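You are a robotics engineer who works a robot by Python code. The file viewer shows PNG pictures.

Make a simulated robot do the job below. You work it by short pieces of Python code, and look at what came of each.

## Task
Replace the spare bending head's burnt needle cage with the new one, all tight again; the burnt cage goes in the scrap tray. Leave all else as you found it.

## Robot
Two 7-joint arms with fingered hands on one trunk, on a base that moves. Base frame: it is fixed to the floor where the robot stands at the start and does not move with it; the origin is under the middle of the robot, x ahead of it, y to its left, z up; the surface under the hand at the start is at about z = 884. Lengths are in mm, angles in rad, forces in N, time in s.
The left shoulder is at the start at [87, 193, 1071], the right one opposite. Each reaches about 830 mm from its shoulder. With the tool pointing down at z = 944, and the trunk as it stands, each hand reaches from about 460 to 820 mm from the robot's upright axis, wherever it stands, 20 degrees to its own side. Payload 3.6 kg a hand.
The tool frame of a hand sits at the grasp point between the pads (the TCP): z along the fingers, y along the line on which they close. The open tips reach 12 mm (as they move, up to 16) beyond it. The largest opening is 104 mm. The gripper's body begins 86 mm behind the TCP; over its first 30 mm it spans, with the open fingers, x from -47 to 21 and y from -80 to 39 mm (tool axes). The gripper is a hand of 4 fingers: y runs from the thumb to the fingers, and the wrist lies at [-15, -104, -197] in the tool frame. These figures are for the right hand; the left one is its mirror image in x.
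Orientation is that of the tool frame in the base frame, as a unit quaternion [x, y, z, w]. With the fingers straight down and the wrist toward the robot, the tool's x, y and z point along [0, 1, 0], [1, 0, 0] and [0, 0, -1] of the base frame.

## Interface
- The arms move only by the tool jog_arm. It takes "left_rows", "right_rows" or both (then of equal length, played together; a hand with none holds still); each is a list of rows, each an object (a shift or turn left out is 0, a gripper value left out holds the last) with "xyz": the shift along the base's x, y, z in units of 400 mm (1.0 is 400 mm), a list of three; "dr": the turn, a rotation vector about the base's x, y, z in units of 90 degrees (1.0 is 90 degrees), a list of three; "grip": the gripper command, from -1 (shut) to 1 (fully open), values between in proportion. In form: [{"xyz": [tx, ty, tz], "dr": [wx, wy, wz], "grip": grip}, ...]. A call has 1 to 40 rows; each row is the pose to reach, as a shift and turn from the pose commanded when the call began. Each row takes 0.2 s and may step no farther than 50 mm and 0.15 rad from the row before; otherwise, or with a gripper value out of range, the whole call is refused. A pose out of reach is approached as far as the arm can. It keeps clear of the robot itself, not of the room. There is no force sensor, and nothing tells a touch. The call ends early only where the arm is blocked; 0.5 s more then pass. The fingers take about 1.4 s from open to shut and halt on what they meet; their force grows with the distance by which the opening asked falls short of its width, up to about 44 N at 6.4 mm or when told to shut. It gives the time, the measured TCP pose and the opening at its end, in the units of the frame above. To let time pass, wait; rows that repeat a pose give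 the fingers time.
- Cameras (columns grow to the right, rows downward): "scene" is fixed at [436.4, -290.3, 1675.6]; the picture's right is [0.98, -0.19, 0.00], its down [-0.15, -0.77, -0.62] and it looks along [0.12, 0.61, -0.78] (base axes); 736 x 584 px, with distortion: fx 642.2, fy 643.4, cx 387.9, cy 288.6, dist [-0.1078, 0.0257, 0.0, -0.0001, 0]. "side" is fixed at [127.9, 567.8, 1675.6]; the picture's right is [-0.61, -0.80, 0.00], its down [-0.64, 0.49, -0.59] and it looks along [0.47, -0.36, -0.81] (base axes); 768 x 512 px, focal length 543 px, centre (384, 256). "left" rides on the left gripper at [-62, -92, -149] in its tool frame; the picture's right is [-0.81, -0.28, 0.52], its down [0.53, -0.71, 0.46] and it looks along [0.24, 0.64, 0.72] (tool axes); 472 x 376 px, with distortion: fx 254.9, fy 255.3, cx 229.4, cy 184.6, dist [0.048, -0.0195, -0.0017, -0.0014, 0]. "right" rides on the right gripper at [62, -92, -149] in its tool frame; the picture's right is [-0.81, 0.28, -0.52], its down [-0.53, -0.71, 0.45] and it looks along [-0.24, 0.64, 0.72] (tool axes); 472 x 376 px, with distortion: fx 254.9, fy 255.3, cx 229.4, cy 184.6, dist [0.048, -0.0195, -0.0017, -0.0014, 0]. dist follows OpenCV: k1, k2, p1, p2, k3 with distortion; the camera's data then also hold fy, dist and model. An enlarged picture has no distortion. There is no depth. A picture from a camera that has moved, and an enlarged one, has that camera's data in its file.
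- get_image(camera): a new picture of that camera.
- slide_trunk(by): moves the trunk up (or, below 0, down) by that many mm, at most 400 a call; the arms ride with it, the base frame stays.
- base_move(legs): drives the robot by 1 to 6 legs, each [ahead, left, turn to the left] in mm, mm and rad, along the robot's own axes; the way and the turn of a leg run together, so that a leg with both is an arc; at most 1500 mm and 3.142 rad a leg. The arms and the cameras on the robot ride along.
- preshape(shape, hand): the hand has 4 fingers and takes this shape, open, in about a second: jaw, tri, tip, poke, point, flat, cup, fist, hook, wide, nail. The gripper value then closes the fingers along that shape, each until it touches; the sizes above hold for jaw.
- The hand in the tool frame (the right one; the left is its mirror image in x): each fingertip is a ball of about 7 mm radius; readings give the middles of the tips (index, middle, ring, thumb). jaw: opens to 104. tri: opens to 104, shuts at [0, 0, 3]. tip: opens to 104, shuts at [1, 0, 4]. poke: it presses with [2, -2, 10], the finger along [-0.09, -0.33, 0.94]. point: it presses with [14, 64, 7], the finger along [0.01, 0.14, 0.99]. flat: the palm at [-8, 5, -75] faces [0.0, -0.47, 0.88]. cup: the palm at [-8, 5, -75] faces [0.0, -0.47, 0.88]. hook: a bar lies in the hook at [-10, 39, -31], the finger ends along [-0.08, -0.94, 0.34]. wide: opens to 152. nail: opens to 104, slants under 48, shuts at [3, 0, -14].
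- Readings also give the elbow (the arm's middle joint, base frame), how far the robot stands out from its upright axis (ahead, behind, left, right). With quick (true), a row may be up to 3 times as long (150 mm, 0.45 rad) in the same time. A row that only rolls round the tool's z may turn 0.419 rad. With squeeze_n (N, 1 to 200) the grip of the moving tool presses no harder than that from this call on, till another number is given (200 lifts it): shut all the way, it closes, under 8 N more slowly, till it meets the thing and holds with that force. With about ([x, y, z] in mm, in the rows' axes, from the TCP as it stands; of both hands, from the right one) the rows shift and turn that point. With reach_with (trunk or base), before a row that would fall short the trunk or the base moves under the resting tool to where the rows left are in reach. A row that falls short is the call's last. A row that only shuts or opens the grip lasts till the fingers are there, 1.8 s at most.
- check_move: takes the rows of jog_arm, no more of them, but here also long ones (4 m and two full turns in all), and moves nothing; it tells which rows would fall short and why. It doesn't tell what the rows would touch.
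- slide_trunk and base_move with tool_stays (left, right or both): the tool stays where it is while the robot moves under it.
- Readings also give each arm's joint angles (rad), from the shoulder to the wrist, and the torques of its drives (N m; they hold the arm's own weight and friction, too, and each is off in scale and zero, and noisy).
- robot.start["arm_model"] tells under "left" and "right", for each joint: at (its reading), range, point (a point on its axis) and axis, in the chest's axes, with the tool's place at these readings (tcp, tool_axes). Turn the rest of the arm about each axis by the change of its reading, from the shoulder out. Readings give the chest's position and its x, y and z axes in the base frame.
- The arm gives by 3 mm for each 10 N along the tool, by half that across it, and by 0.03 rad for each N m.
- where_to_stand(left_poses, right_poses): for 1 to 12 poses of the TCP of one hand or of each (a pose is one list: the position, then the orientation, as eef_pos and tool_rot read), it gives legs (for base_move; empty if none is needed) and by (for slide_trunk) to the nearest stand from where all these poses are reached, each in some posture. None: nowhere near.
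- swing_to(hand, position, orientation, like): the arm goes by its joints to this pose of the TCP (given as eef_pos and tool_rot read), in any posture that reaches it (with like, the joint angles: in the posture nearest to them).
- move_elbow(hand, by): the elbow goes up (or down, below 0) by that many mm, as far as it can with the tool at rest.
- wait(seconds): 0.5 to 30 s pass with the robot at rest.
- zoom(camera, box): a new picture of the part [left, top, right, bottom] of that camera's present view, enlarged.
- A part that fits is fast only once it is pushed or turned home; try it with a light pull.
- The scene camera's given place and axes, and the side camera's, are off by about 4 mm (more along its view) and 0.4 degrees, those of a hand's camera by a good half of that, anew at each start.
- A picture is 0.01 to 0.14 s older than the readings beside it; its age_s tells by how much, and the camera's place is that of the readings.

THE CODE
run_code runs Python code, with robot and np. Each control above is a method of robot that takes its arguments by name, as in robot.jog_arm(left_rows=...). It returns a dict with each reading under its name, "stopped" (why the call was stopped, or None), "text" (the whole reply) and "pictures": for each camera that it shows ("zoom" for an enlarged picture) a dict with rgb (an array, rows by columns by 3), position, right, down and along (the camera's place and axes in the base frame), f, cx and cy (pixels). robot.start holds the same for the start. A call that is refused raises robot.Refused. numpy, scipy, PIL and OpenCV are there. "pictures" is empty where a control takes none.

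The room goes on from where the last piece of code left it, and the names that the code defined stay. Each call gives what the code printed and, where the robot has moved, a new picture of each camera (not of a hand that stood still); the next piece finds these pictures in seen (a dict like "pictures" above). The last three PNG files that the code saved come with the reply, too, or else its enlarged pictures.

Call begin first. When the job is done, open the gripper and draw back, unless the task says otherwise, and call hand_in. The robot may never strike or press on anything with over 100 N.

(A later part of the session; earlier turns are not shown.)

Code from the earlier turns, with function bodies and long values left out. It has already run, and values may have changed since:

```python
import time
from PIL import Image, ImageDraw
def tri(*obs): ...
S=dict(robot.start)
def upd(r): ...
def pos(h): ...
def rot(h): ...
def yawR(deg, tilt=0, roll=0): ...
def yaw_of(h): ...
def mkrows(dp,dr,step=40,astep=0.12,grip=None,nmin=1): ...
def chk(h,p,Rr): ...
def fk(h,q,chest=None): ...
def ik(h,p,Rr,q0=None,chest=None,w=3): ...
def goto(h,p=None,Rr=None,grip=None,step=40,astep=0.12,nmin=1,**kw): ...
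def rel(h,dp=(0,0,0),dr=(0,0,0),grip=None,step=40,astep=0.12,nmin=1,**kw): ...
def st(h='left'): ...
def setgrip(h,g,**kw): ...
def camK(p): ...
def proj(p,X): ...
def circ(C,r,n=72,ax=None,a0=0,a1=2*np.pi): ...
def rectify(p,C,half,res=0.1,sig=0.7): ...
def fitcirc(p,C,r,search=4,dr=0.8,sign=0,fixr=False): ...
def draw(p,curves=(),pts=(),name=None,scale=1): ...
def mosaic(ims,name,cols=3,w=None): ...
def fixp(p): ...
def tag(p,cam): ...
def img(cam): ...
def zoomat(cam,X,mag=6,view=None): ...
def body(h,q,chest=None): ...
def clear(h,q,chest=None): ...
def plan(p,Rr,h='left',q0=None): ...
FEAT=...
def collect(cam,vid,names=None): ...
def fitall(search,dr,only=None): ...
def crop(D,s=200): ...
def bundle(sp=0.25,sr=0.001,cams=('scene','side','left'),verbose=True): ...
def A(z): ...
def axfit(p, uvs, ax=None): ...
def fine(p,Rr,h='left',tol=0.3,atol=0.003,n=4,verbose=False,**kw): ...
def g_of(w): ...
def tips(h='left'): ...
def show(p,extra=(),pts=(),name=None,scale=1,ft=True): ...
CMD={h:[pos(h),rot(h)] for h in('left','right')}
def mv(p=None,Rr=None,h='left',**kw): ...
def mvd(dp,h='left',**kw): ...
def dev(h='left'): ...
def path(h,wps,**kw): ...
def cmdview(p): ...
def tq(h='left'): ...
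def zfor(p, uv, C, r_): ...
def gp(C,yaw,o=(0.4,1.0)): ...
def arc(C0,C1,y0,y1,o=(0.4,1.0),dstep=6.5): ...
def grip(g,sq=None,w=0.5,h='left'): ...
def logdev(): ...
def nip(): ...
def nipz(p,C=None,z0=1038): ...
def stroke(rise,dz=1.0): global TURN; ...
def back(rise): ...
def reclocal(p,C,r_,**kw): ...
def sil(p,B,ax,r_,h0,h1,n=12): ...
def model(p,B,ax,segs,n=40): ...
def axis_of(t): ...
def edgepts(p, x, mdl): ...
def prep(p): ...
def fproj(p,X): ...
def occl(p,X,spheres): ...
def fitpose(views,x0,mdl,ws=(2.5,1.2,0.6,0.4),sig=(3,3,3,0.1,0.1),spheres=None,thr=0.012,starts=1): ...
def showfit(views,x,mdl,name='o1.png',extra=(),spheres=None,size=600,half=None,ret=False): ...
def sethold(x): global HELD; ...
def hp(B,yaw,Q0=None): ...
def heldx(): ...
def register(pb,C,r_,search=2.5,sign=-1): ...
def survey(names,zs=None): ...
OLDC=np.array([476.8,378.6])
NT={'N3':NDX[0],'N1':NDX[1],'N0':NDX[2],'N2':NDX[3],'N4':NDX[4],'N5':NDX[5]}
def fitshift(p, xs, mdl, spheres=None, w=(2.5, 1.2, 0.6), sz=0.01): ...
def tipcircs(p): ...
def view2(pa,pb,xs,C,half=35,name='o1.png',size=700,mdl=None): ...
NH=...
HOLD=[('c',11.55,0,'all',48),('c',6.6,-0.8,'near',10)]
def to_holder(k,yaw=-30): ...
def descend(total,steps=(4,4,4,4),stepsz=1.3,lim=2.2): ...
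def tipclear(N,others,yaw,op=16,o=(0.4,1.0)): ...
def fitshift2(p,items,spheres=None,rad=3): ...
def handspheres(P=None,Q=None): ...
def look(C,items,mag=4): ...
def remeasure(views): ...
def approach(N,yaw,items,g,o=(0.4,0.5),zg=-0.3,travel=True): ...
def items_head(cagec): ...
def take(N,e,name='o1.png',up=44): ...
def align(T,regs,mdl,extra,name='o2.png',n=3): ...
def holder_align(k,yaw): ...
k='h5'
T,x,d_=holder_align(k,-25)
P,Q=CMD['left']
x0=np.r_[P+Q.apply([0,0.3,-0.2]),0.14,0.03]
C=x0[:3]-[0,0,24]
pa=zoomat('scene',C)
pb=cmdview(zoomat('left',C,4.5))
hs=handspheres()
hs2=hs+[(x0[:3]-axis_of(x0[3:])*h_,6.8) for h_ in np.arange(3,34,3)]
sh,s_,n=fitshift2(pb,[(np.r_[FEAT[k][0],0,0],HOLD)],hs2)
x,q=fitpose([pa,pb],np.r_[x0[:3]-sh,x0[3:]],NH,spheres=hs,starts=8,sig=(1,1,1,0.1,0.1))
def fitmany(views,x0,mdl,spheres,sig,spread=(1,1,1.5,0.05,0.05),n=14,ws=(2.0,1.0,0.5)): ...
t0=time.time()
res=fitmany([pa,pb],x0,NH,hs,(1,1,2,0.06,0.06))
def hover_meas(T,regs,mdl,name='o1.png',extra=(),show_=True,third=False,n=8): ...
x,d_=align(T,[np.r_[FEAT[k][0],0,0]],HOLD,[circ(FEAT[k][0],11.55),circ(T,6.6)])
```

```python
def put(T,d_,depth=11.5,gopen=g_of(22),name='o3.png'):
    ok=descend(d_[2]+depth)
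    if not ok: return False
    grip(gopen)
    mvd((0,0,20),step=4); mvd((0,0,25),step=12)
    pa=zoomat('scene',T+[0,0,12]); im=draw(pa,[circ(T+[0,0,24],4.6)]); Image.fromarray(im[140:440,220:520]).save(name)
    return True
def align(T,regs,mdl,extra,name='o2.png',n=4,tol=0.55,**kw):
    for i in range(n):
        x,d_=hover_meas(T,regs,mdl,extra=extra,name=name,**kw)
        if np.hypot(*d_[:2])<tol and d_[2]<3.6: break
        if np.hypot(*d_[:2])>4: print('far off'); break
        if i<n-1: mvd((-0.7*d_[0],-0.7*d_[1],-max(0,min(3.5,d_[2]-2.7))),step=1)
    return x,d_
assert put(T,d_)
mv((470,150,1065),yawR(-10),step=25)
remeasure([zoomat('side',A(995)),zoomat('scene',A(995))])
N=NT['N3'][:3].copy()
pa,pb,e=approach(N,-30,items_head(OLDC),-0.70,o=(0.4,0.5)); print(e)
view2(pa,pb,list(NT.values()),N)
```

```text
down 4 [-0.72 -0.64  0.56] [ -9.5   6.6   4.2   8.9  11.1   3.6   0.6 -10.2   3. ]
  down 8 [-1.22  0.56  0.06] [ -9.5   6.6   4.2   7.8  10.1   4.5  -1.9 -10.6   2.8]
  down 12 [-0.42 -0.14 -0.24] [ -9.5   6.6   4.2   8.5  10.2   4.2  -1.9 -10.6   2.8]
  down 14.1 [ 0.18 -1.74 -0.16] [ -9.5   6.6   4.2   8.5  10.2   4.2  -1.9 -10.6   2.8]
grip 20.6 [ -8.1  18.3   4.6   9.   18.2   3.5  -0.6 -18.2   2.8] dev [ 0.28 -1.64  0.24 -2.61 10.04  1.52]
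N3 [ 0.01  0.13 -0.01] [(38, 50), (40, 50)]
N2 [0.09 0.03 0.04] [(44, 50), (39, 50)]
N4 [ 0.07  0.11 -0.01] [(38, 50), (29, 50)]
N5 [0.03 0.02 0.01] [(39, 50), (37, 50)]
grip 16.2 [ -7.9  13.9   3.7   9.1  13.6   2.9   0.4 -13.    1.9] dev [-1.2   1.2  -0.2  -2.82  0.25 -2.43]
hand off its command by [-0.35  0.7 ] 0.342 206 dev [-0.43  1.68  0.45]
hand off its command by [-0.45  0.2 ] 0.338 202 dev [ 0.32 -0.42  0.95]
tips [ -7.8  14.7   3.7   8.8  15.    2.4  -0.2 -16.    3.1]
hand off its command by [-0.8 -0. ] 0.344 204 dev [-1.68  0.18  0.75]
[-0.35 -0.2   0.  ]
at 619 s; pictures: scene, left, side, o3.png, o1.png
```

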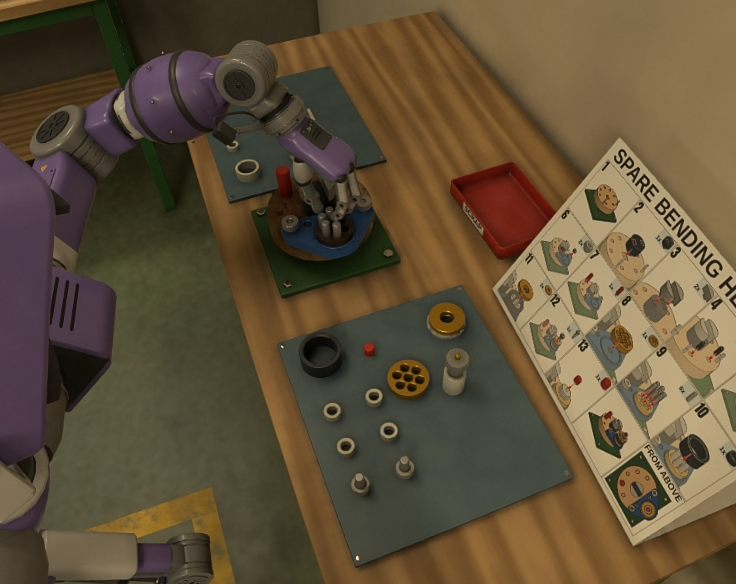

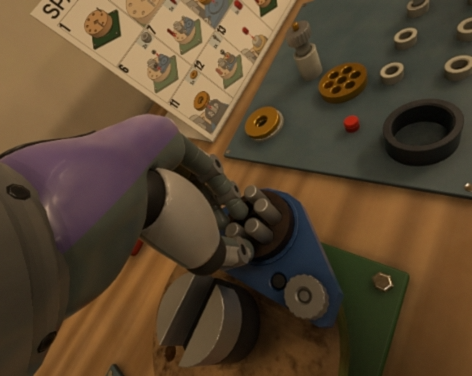

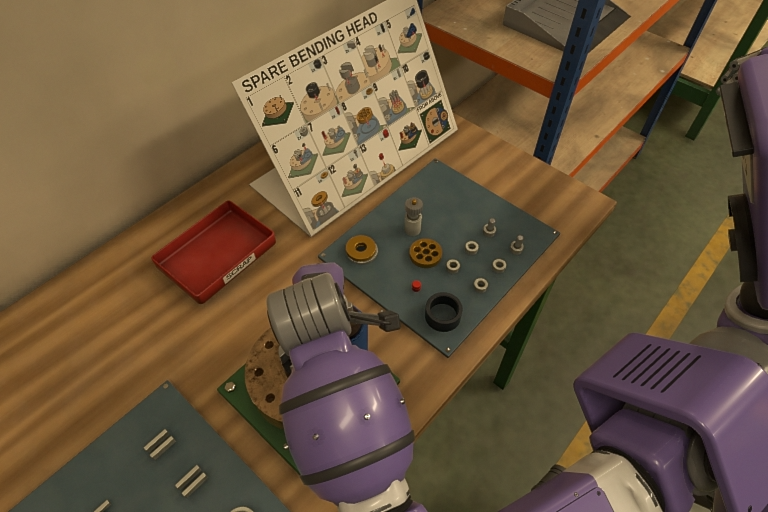

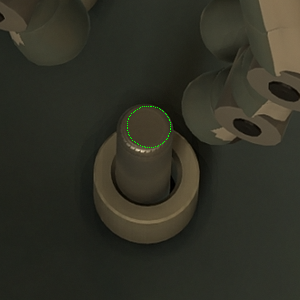

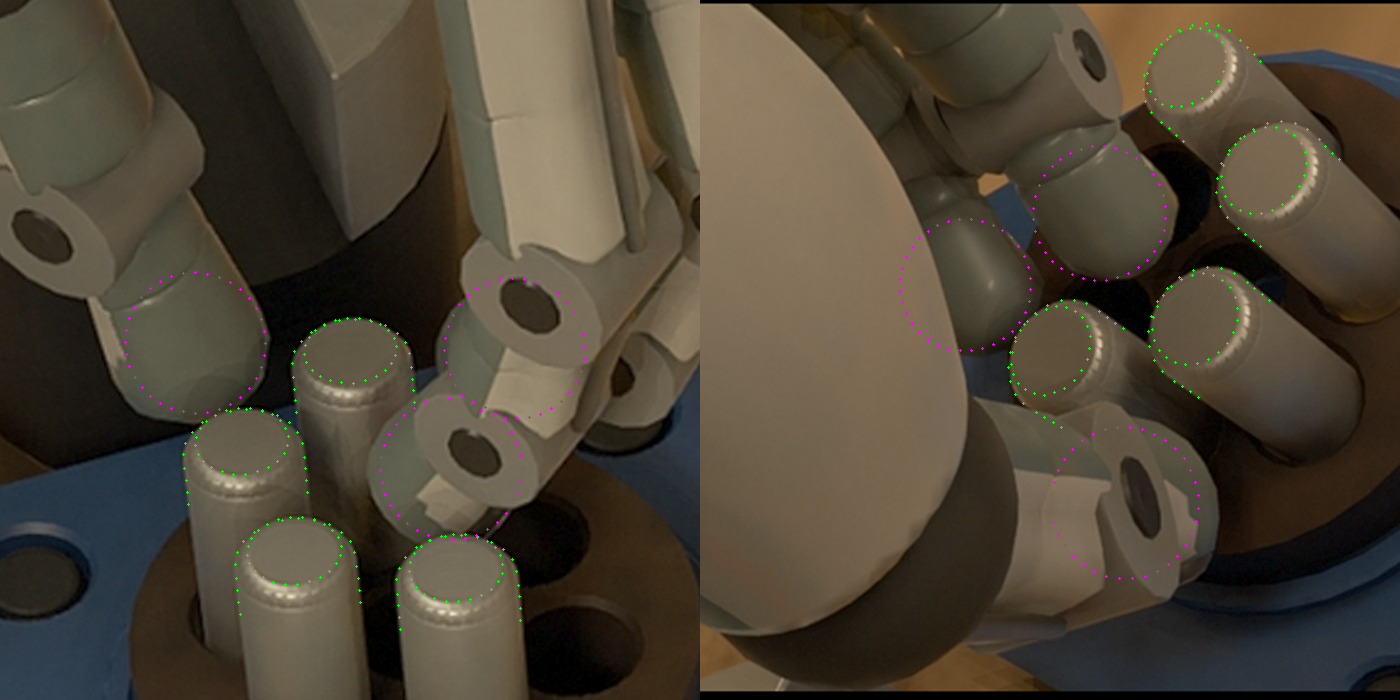

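```python
def take(N,e,name='o1.png',up=50,yawm=-12):
    if np.hypot(*e[:2])>0.3: mvd((-e[0]*0.7,-e[1]*0.7,0))
    grip(-1,6,w=1.0)
    mvd((0,0,14),step=2); print(dev()[:3],tips()[[0,1,3]].ravel())
    mvd((0,0,up-14),step=6)
    mv(None,yawR(yawm)); mvd((0,0,3),step=1.5); upd(robot.wait(seconds=0.5))
    P,Q=CMD['left']; x0=np.r_[P+Q.apply([0,0.3,-0.2]),0,0]
    pa=zoomat('scene',x0[:3]-[0,0,18]); pb=cmdview(zoomat('left',x0[:3]-[0,0,18],5)); hs=handspheres()
    _,x,q=fitmany([pa,pb],x0,NH,hs,(1,1,1,0.05,0.05),spread=(.7,.7,1,.03,.03),n=8)[0]; print('in hand',q,x-x0,np.round(x[3:],3).tolist(),'w',S['left_width'])
    showfit([pa,pb],x,NH,spheres=hs,size=450,half=30,name=name)
    x[2]=np.clip(x[2],x0[2]-1.5,x0[2]+1.5); sethold(x)
    assert np.linalg.norm((x-x0)[:3])<3.5 and S['left_width']>1
    return x,q
def to_holder(k,yaw=-30):
    T=FEAT[k][0].copy(); T[2]=900
    z=max(CMD['left'][0][2],1065)
    path('left',[(np.r_[CMD['left'][0][:2],z],None,10),hp(np.r_[T[:2],z],yaw)+(25,),hp(T+[0,0,58],yaw)+(20,)])
    mv(*hp(T+[0,0,47],yaw),step=4); mv(*hp(T+[0,0,42],yaw),step=2); st(); print(dev())
    return T
x,q=take(N,e); del NT['N3']
k='h4'; T,x,d_=holder_align(k,-25)
```

```text
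grip 3.1 [-8.6  8.5  4.1  8.3  9.8  5.1 -1.1 -8.8  3. ] dev [-1.83  0.04  0.75 -4.46 -0.27 -4.44]
[-1.23  0.14  0.15] [-8.7  7.3  4.3  8.9 11.2  5.3 -1.1 -8.8  3. ]
in hand [(41, 45), (28, 41)] [ 1.23  0.56  0.07  0.05 -0.01] [0.046, -0.005] w 3.3
held at [ 0.8   1.39 -0.27] axis [0.004, 0.046, -0.999]
left t 633.7 pos [442.9  71.7 941. ] yaw -24.9 zax [0.037, -0.017, -0.999] w 3.3 q [-0.39  2.29  1.2   2.4   1.23 -1.05  1.25]
[ 0.9   0.4  -0.67 -1.57  6.69  1.52]
hand off [-1.65  0.35] 0.45 fit [(26, 30), (35, 39)] bottom-target [-0.52  0.41  5.61] tilt [0.008, -0.002] vs held [ 1.42 -0.03 -0.39]
hand off [-1.85  0.05] 0.45 fit [(29, 31), (33, 39)] bottom-target [-0.69 -0.13  3.34] tilt [-0.008, -0.009] vs held [ 0.52 -0.23  0.25]
hand off [-1.  -0.2] 0.45 fit [(28, 32), (35, 39)] bottom-target [ 0.47 -0.25  2.81] tilt [0.003, -0.007] vs held [ 0.72 -0.09  0.36]
at 637 s; pictures: scene, left, side, o1.png, o2.png
```

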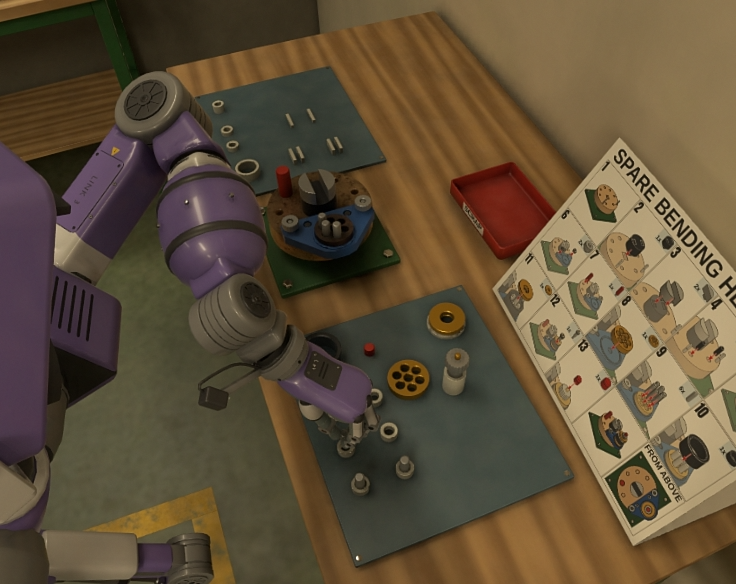

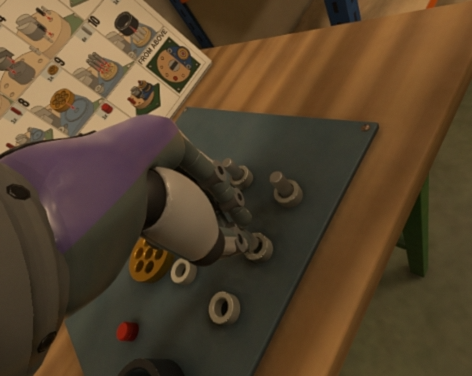

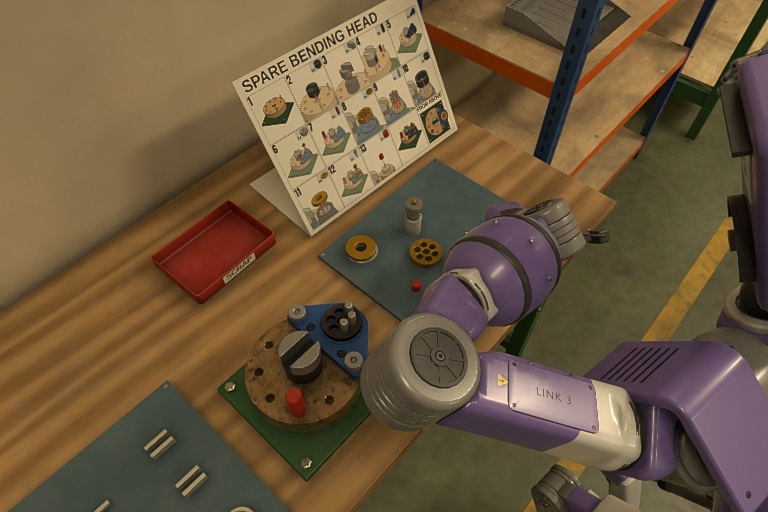

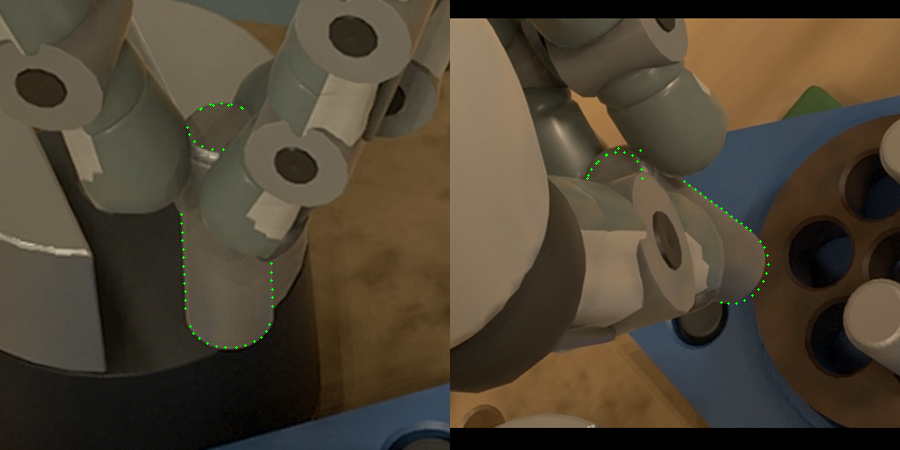

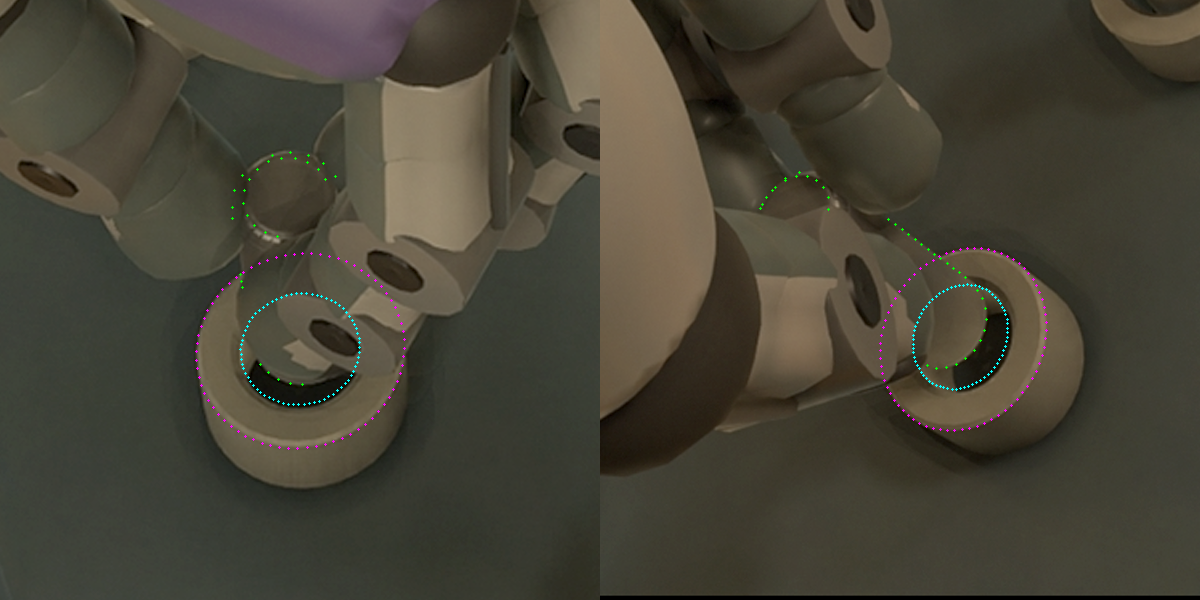

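```python
assert put(T,d_)
mv((470,150,1065),yawR(0),step=25)
remeasure([zoomat('side',A(995)),zoomat('scene',A(995))])
N=NT['N2'][:3].copy()
pa,pb,e=approach(N,48,items_head(OLDC),-0.70,o=(0.4,0.5)); print(e)
view2(pa,pb,list(NT.values()),N)
```

```text
down 4 [-0.05 -0.61 -0.91] [-8.7  7.3  4.3  9.5 10.1  4.1 -0.6 -8.9  3.2]
  down 8 [-1.55  0.69  0.39] [-8.7  7.3  4.3  9.5 10.1  4.1 -0.6 -8.9  3.2]
  down 12 [ 0.05 -1.11  0.49] [-8.7  7.3  4.3  9.5 10.1  4.1 -0.6 -8.9  3.2]
  down 14.3 [-0.65 -1.51 -0.2 ] [-8.7  7.3  4.3  9.5 10.1  4.1 -0.6 -8.9  3.2]
grip 22.5 [ -9.1  18.1   4.    9.3  18.1   2.9  -0.7 -18.7   3. ] dev [-0.55 -1.41 -0.1  -1.57  6.69  1.52]
N2 [-0.01 -0.02  0.02] [(44, 50), (45, 50)]
N4 [ 0.01 -0.03  0.05] [(41, 50), (43, 50)]
N5 [-0.05  0.03  0.  ] [(38, 50), (40, 50)]
grip 16.8 [ -9.1  15.1   4.1   9.   15.7   3.4  -0.3 -14.3   3.2] dev [-0.2  -2.   -0.3  -4.24  1.41 -5.66]
hand off its command by [-1.35 -0.05] 0.294 57 dev [ 0.17 -0.73  0.08]
hand off its command by [-1.2   0.65] 0.305 55 dev [ 0.82 -0.08 -0.52]
tips [ -9.1  15.1   4.1   9.   15.7   3.4  -0.2 -16.3   2.7]
hand off its command by [-0.85  0.75] 0.292 57 dev [0.27 0.22 1.58]
[0.35 0.1  0.  ]
at 656 s; pictures: scene, left, side, o3.png, o1.png
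```

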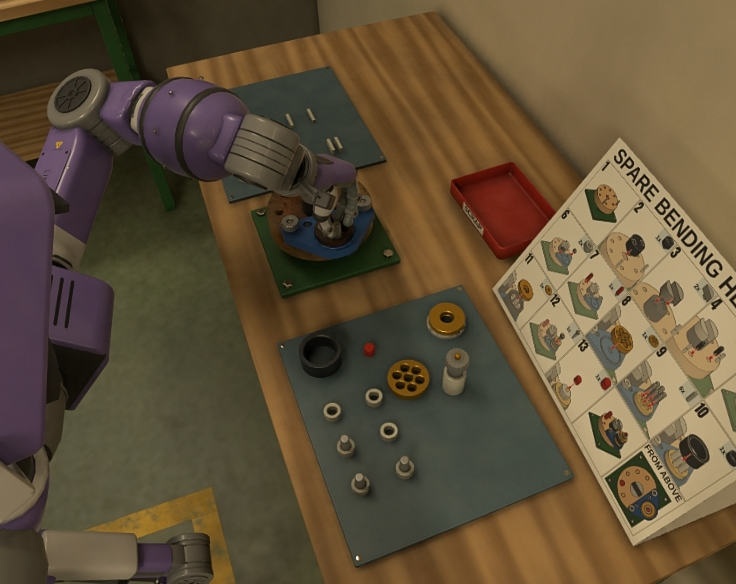

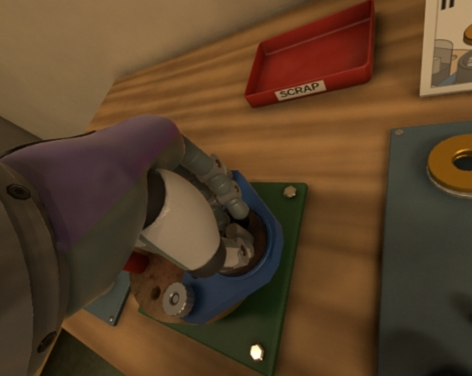

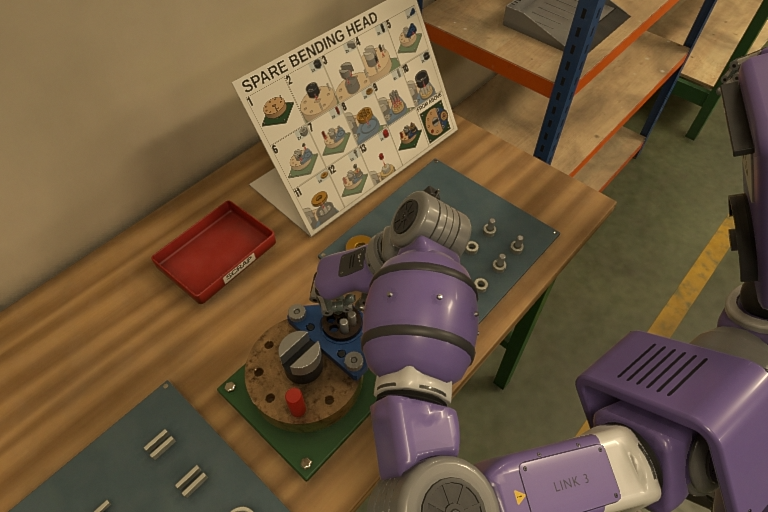

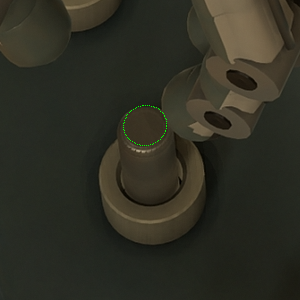

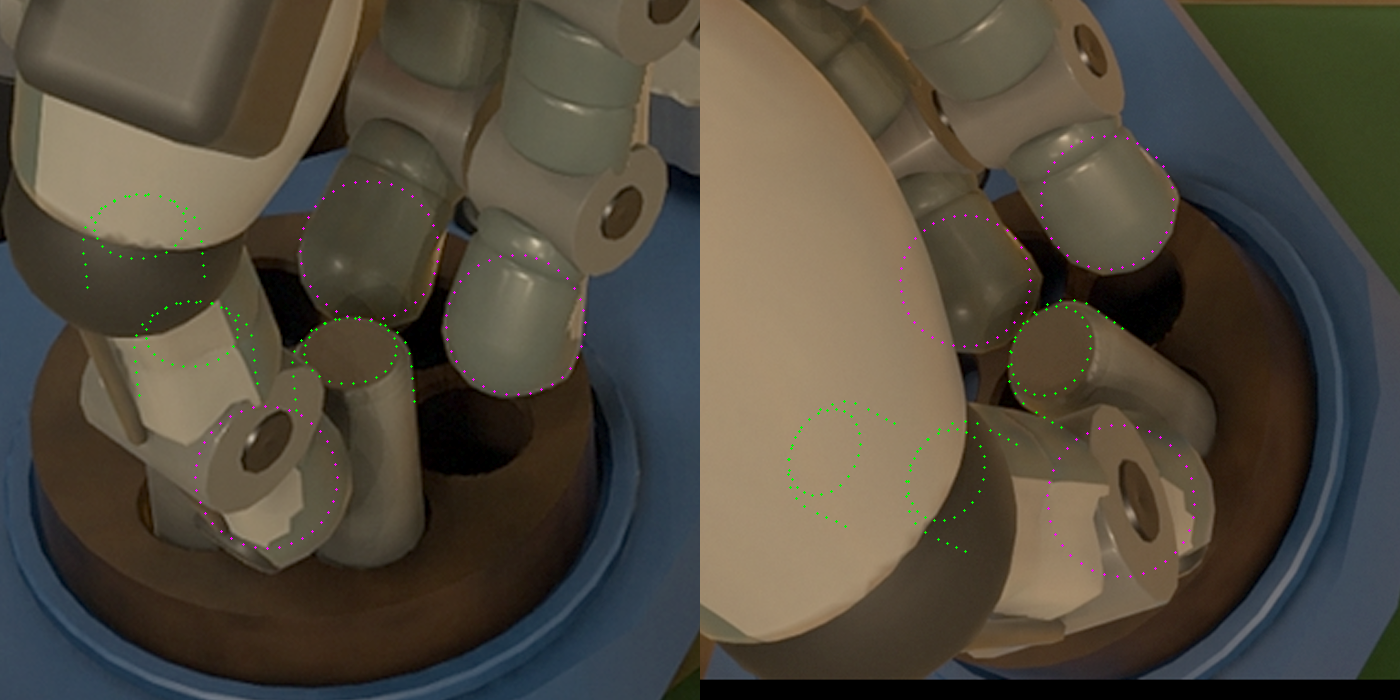

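```python
x,q=take(N,e); del NT['N2']
k='h3'; T,x,d_=holder_align(k,-15)
```

```text
grip 4.7 [ -8.1   5.1   2.9   8.7   9.    4.2  -0.3 -10.9   3.1] dev [ 0.51  0.29  1.68 -8.9  -0.87 -1.6 ]
[ 0.81 -0.11  0.08] [ -9.2   5.6   3.8   9.    9.8   4.5  -0.3 -10.9   3.1]
in hand [(40, 45), (23, 40)] [-0.47  0.69 -0.43  0.04 -0.03] [0.037, -0.028] w 5.3
held at [ 0.57 -0.3   0.23] axis [-0.02, 0.042, -0.999]
left t 671.7 pos [502.7  80.6 942.1] yaw -15.1 zax [0.032, -0.036, -0.999] w 5.0 q [-0.32  2.39  1.04  2.2   1.24 -0.96  1.33]
[ 0.02 -1.29 -0.15 -5.64  2.74 -2.14]
hand off [-1.1  -0.55] 0.46 fit [(35, 40), (37, 42)] bottom-target [ 0.6  -0.03  5.43] tilt [-0.026, -0.009] vs held [ 0.78  0.2  -0.58]
hand off [-0.2  -0.55] 0.45 fit [(34, 41), (38, 43)] bottom-target [ 0.63 -0.17  3.55] tilt [-0.028, -0.004] vs held [0.25 0.23 0.27]
hand off [ 0.1 -0.7] 0.45 fit [(37, 40), (37, 43)] bottom-target [ 0.73 -0.04  2.22] tilt [-0.021, -0.009] vs held [ 0.72  0.22 -0.2 ]
hand off [-0.3 -0.2] 0.45 fit [(37, 40), (35, 43)] bottom-target [-0.09  0.49  2.08] tilt [-0.024, -0.007] vs held [ 0.71  0.25 -0.34]
at 676 s; pictures: scene, left, side, o1.png, o2.png
```

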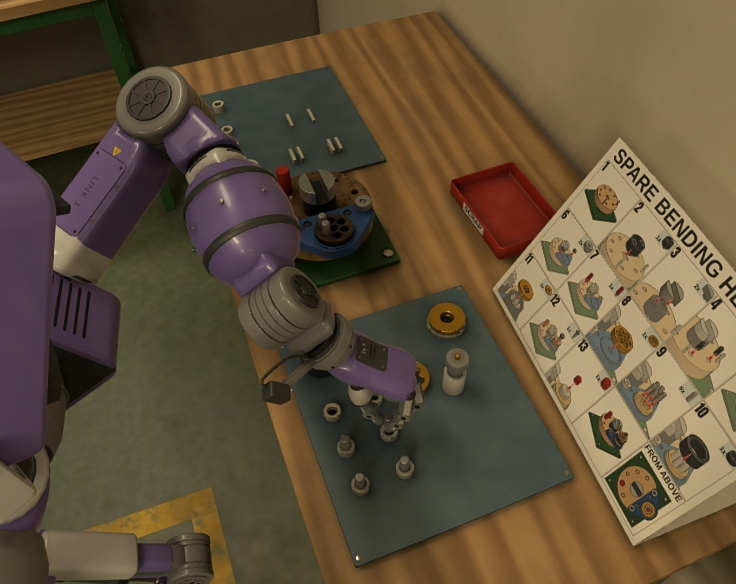

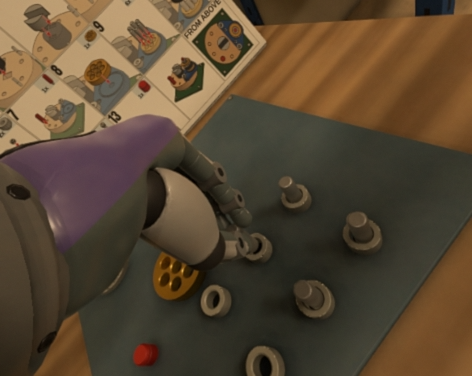

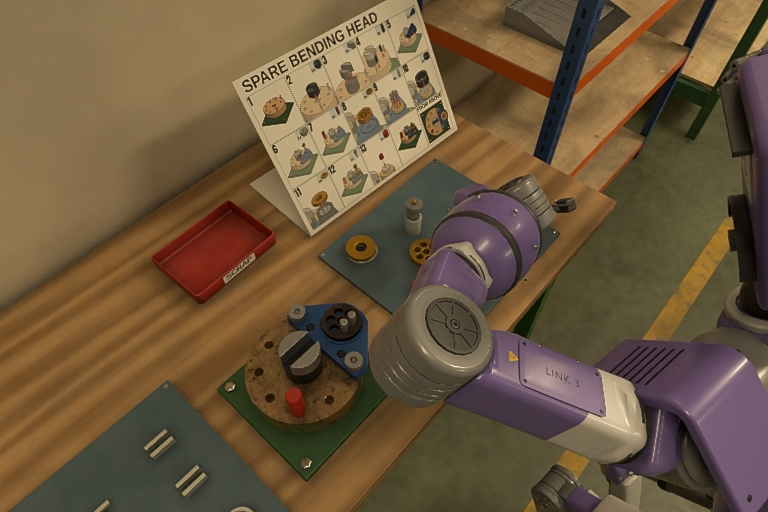

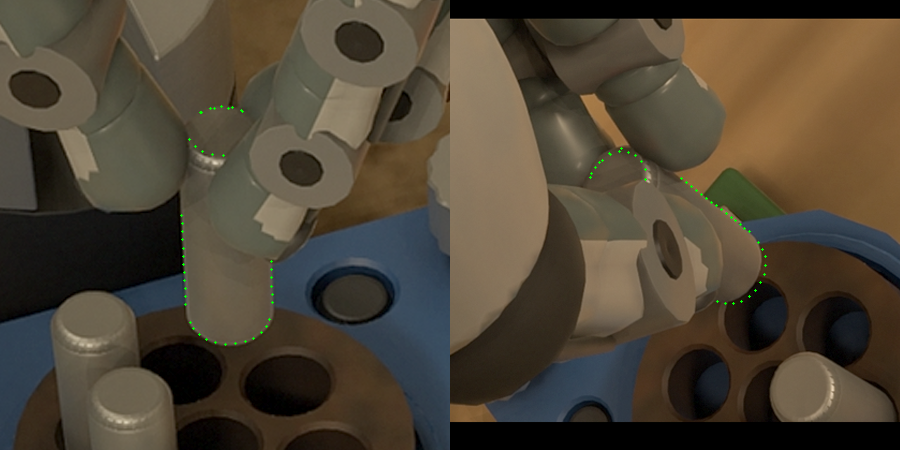

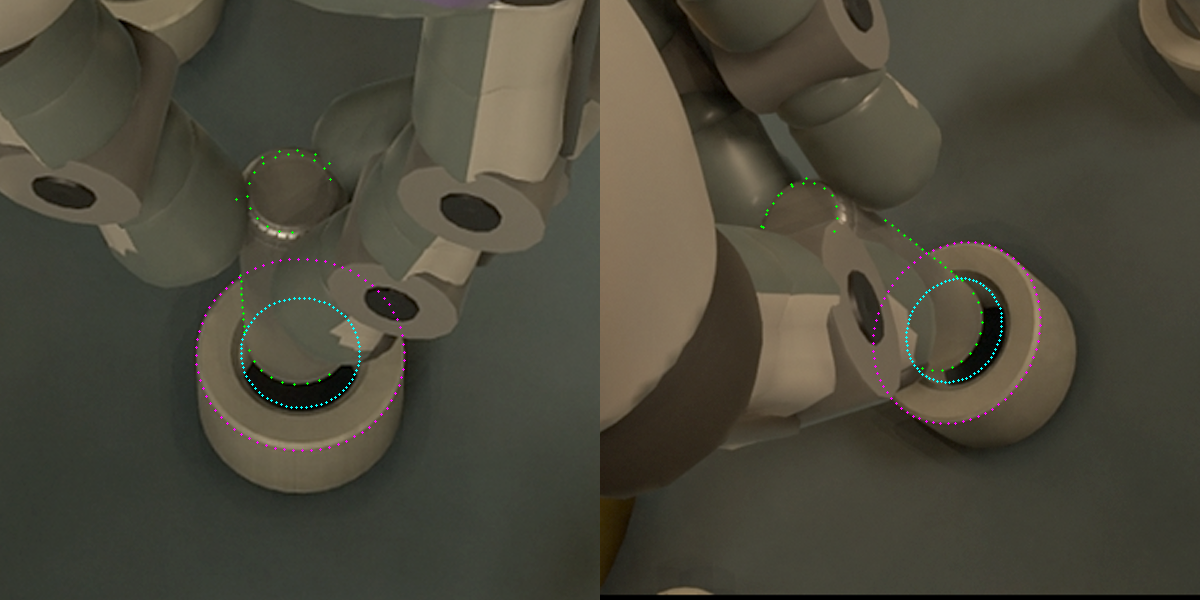

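```python
assert put(T,d_)
mv((470,150,1065),yawR(-10),step=25)
remeasure([zoomat('side',A(995)),zoomat('scene',A(995))])
N=NT['N4'][:3].copy()
pa,pb,e=approach(N,-12,items_head(OLDC),-0.70,o=(0.4,0.5)); print(e)
assert np.linalg.norm(e)<1.3
x,q=take(N,e); del NT['N4']
k='h2'; T,x,d_=holder_align(k,-28)
```

```text
down 4 [-0.11 -0.06 -0.27] [ -9.2   5.6   3.8   9.    9.8   4.5   0.5 -11.    3.8]
  down 8 [-0.51 -1.06 -0.27] [ -9.2   5.6   3.8   9.    9.8   4.5   0.5 -11.    3.8]
  down 12 [ 0.59 -1.06  1.43] [ -9.2   5.6   3.8   9.    9.8   4.5   0.5 -11.    3.8]
  down 13.6 [ 1.39 -0.66  0.62] [ -9.2   5.6   3.8   9.    9.8   4.5   0.5 -11.    3.8]
grip 22.5 [ -8.8  18.2   4.    8.   18.    3.7   0.  -18.5   2.7] dev [ 1.19 -0.56  0.72 -5.63  2.7  -3.72]
N4 [-0.01  0.06  0.02] [(37, 50), (29, 50)]
N5 [ 0.02 -0.   -0.02] [(39, 50), (40, 50)]
grip 15.7 [ -7.7  13.5   3.    8.1  13.5   4.5   0.4 -14.4   2. ] dev [-0.5  -1.1   0.   -1.53 -1.29 -2.43]
hand off its command by [-0.45 -0.05] 0.353 58 dev [ 1.26 -0.24 -1.5 ]
hand off its command by [-0.55 -0.05] 0.347 59 dev [0.41 0.71 0.1 ]
tips [ -7.7  13.5   3.    8.4  14.    3.8   0.2 -16.3   2.9]
hand off its command by [-0.1  0.7] 0.313 60 dev [ 0.51 -0.09  0.1 ]
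[0.45 0.75 0.  ]
grip 3.8 [ -7.4   7.6   4.1   8.8   9.    3.8  -1.3 -10.7   2.8] dev [ 1.22 -0.96  0.4  -1.26  1.56  2.5 ]
[0.22 0.34 0.8 ] [ -7.4   7.6   4.1   8.6   9.7   3.5   0.2 -10.3   2.9]
in hand [(39, 48), (39, 44)] [-0.52  0.02  0.82  0.06 -0.03] [0.055, -0.03] w 5.3
held at [-0.09 -0.21 -1.02] axis [-0.018, 0.06, -0.998]
left t 709.1 pos [433.8 124.3 940.4] yaw -28.0 zax [0.034, -0.045, -0.998] w 5.3 q [-0.22  2.07  0.99  2.44  1.31 -0.91  1.  ]
[ 0.07 -1.14 -0.6  -0.89 10.64 -0.15]
hand off [-0.65 -0.5 ] 0.47 fit [(30, 34), (35, 41)] bottom-target [ 0.15 -0.67  5.06] tilt [0.015, 0.025] vs held [ 1.34  0.73 -0.96]
hand off [-0.35 -0.9 ] 0.46 fit [(30, 34), (33, 41)] bottom-target [ 0.24 -0.53  2.78] tilt [0.017, 0.023] vs held [ 1.29  0.72 -0.88]
hand off [-0.9  -0.05] 0.46 fit [(38, 40), (31, 41)] bottom-target [-0.4   0.69  2.76] tilt [0.004, 0.03] vs held [ 0.92  0.99 -0.82]
hand off [-0.25  0.2 ] 0.46 fit [(32, 39), (36, 43)] bottom-target [ 1.45 -0.33  2.54] tilt [-0.026, 0.031] vs held [ 0.77  0.24 -0.99]
at 713 s; pictures: scene, left, side, o3.png, o1.png, o2.png
```

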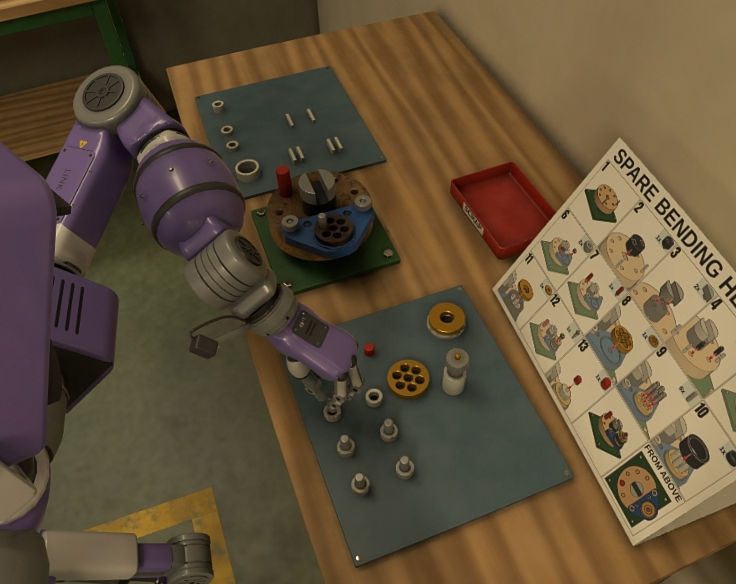

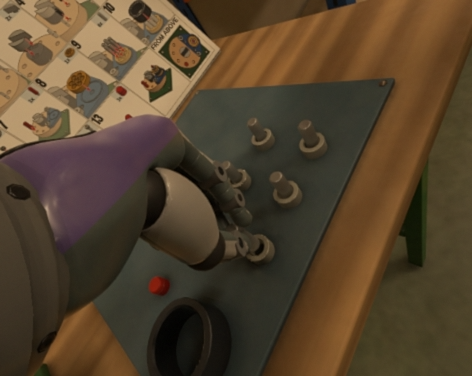

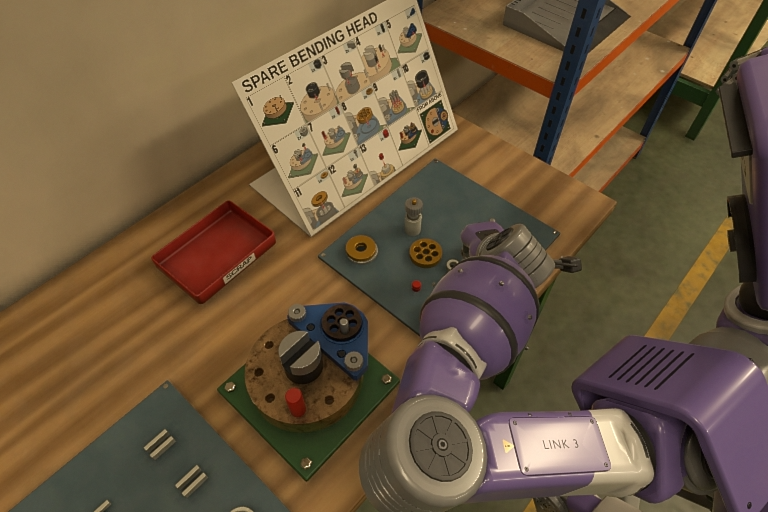

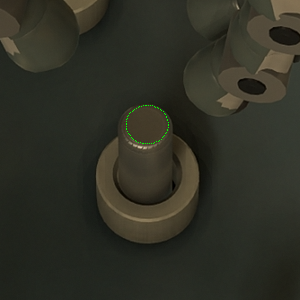

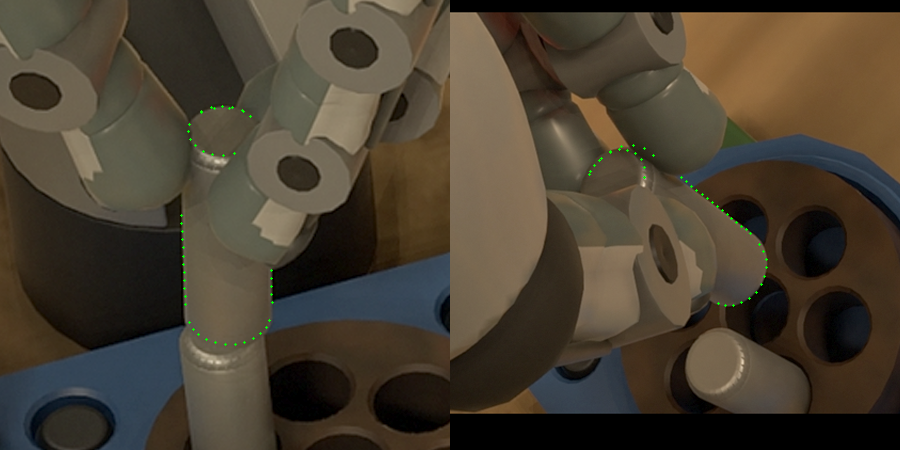

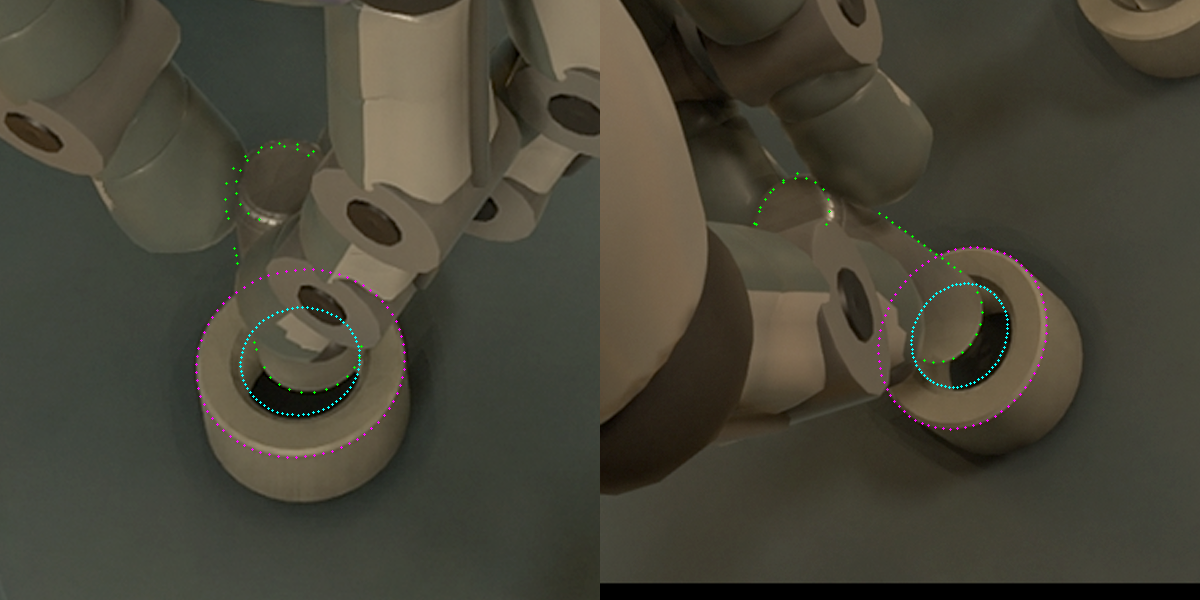

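```python
mvd((-0.9,0.2,0))
x,d_=align(T,[np.r_[FEAT[k][0],0,0]],HOLD,[circ(FEAT[k][0],11.55),circ(T,6.6)],n=3,tol=0.75)
assert np.hypot(*d_[:2])<1.0
assert put(T,d_)
mv((470,150,1065),yawR(-10),step=25)
remeasure([zoomat('side',A(995)),zoomat('scene',A(995))])
N=NT['N5'][:3].copy()
pa,pb,e=approach(N,-12,items_head(OLDC),-0.70,o=(0.4,0.5)); print(e)
assert np.linalg.norm(e)<1.3
x,q=take(N,e); del NT['N5']
k='h1'; T,x,d_=holder_align(k,-10)
```

```text
hand off [-0.6 -0.8] 0.46 fit [(34, 40), (36, 44)] bottom-target [ 0.02 -0.26  2.29] tilt [-0.025, 0.016] vs held [ 0.61  0.56 -1.23]
  down 4 [ 0.76 -1.6  -0.4 ] [ -8.    6.3   5.    8.8   9.    4.5   0.9 -10.8   3.2]
  down 8 [0.06 0.2  0.5 ] [ -8.    6.3   5.    8.8   9.    4.5   0.9 -10.8   3.2]
  down 12 [ 0.16 -0.8   0.1 ] [ -8.    6.3   5.    8.8   9.    4.5   0.9 -10.8   3.2]
  down 13.8 [ 0.86 -0.3  -0.61] [ -8.    6.3   5.    8.8   9.    4.5   0.9 -10.8   3.2]
grip 22.1 [ -8.9  18.1   4.    8.5  18.    4.4  -0.2 -18.9   2.8] dev [ 0.86 -0.3  -0.41 -0.62  6.23  2.7 ]
N5 [-0.08 -0.03  0.01] [(39, 50), (46, 50)]
grip 16.0 [ -9.7  13.9   4.7   9.9  15.5   3.9  -0.2 -13.3   2.5] dev [-1.4  -1.   -0.5  -6.92  2.03  3.2 ]
hand off its command by [-0.8  0.4] 0.349 66 dev [-1.03 -0.07  0.24]
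hand off its command by [-1.15 -0.25] 0.35 64 dev [-0.53 -0.57  0.14]
tips [ -8.8  15.    4.    9.9  15.5   3.9   0.1 -16.    2.6]
hand off its command by [-1.1  0.3] 0.316 68 dev [-1.38 -0.52  0.84]
[0.05 0.55 0.  ]
grip 6.0 [-8.4  8.1  4.5  9.4  9.5  3.5  0.3 -9.9  3. ] dev [-1.34 -0.13  0.84 -6.3   7.77 -0.31]
[-1.04 -0.43  0.24] [-8.7  6.6  3.9  9.   9.2  3.4 -0.3 -9.7  1.5]
in hand [(36, 46), (29, 41)] [ 0.32  0.72 -0.93  0.07 -0.02] [0.067, -0.018] w 3.7
held at [0.77 0.46 0.73] axis [-0.004, 0.069, -0.998]
left t 746.4 pos [490.8 137.2 942.8] yaw -9.9 zax [0.063, -0.023, -0.998] w 3.7 q [-0.23  2.23  0.95  2.3   1.19 -1.    1.34]
[-0.96  1.32  0.1  -7.15  3.78  1.4 ]
hand off [-0.6 -0.3] 0.45 fit [(35, 39), (35, 41)] bottom-target [0.2  0.16 6.54] tilt [-0.013, -0.011] vs held [0.32 0.06 0.53]
hand off [-0.1 -0.1] 0.45 fit [(39, 41), (37, 42)] bottom-target [0.35 0.22 3.26] tilt [-0.015, -0.013] vs held [ 0.05 -0.04  0.75]
at 749 s; pictures: scene, left, side, o3.png, o1.png, o2.png
```

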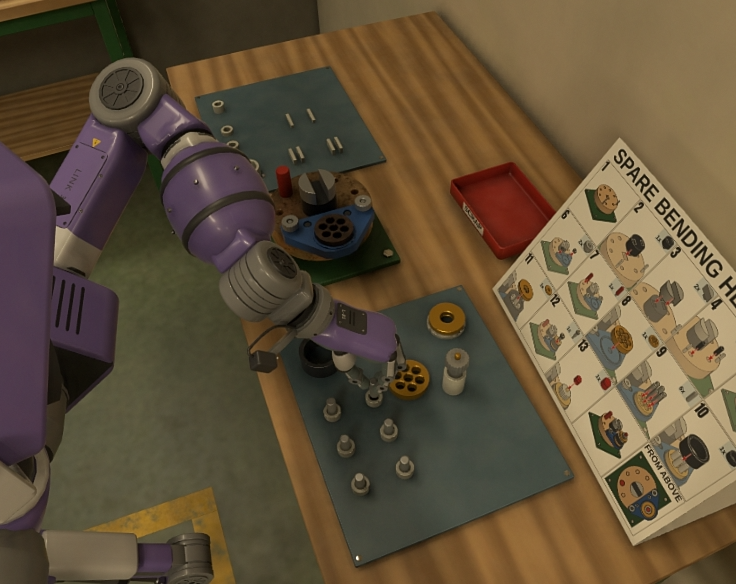

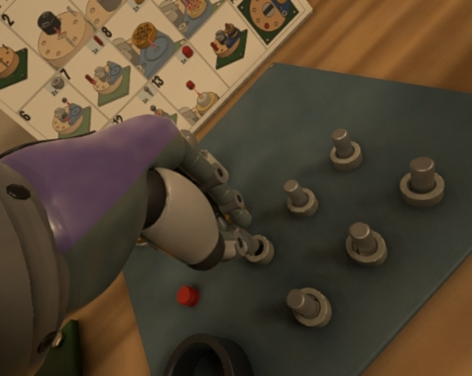

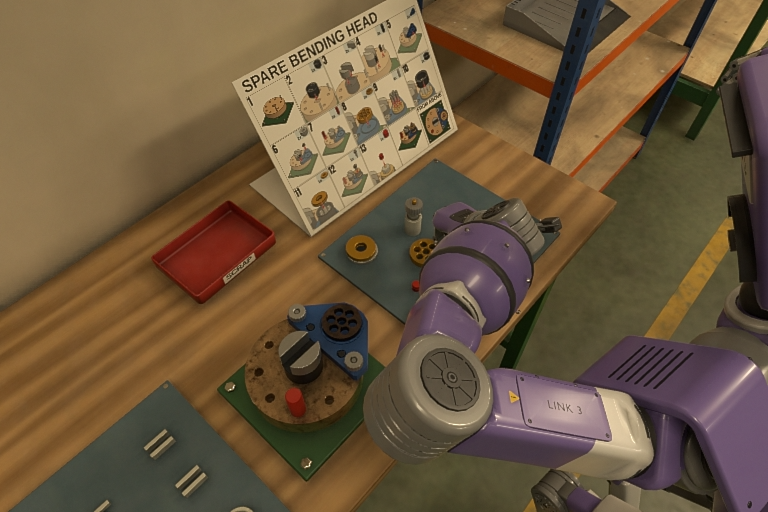

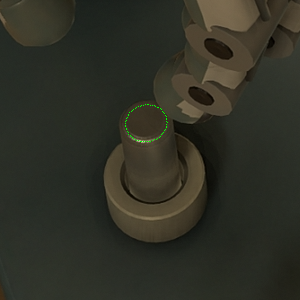

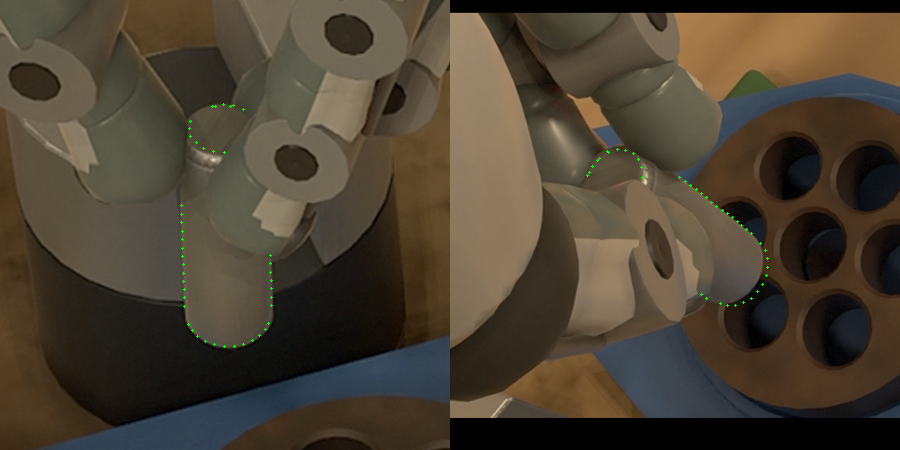

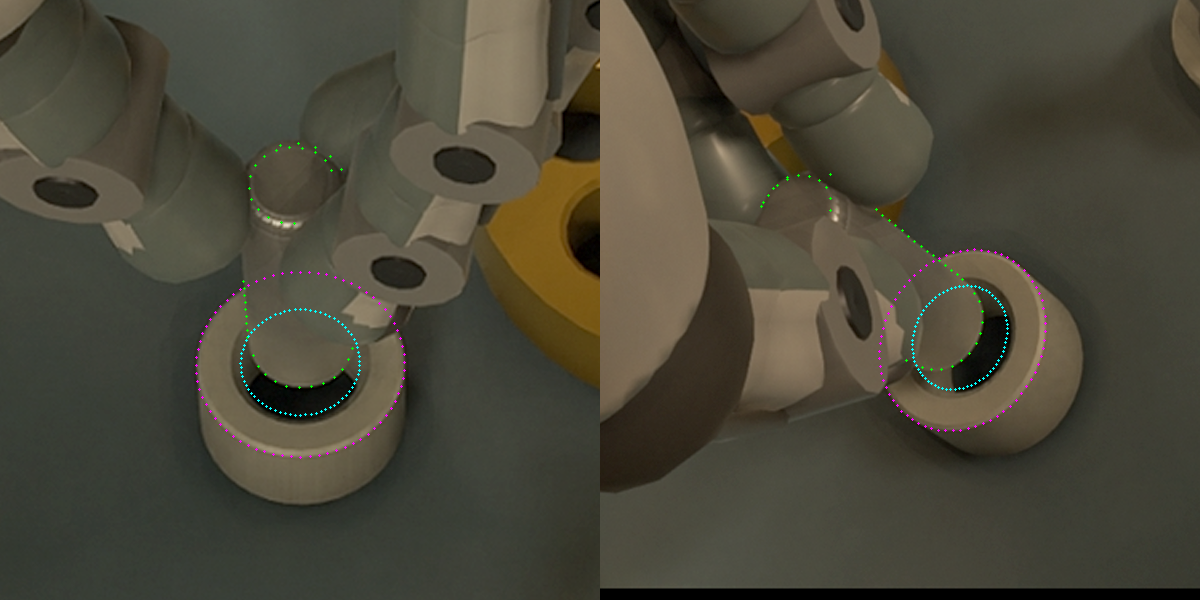

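```python
assert put(T,d_)
mv((470,150,1065),yawR(-10),step=25)
c_side=zoomat('side',A(983)); c_scene=zoomat('scene',A(983))
for p in(c_scene,c_side): print('cage',reclocal(p,np.r_[OLDC,983],29,search=2.5,dr=0.2,sign=0),'rim',reclocal(p,np.r_[OLDC,972.8],32.7,search=2.5,dr=0.2,sign=0))
t_side=zoomat('side',(750,450,890),3.5); t_scene=zoomat('scene',(750,450,890),3.5)
mosaic([c_side['rgb'],c_scene['rgb']],'o1.png',2); mosaic([t_side['rgb'],t_scene['rgb']],'o2.png',2)
```

```text
down 4 [-1.22 -0.37 -0.1 ] [-8.   7.1  3.9  9.   9.2  3.4  0.8 -9.3  3.2]
  down 8 [ 0.48 -1.57  0.4 ] [-8.   7.1  3.9  9.   9.2  3.4  0.8 -9.3  3.2]
  down 12 [ 0.28 -1.47  1.  ] [ -8.2   6.4   2.9   8.9   9.2   2.8  -0.5 -11.    2.6]
  down 14.8 [ 0.58 -0.17  0.06] [ -8.2   6.4   2.9   8.9   9.2   2.8  -0.5 -11.    2.6]
grip 22.6 [ -8.8  17.9   4.    9.1  17.9   4.5   0.  -19.1   3.3] dev [ 0.58 -0.27  0.16 -6.15 -0.52  3.  ]
cage (array([476.79, 378.75, 983.  ]), 28.98, 0.47) rim (array([474.04, 376.8 , 972.8 ]), 33.08, 0.18)
cage (array([476.91, 379.  , 983.  ]), 28.94, 0.85) rim (array([477.69, 378.51, 972.8 ]), 32.99, 0.54)
at 758 s; pictures: scene, left, side, o3.png, o1.png, o2.png
```

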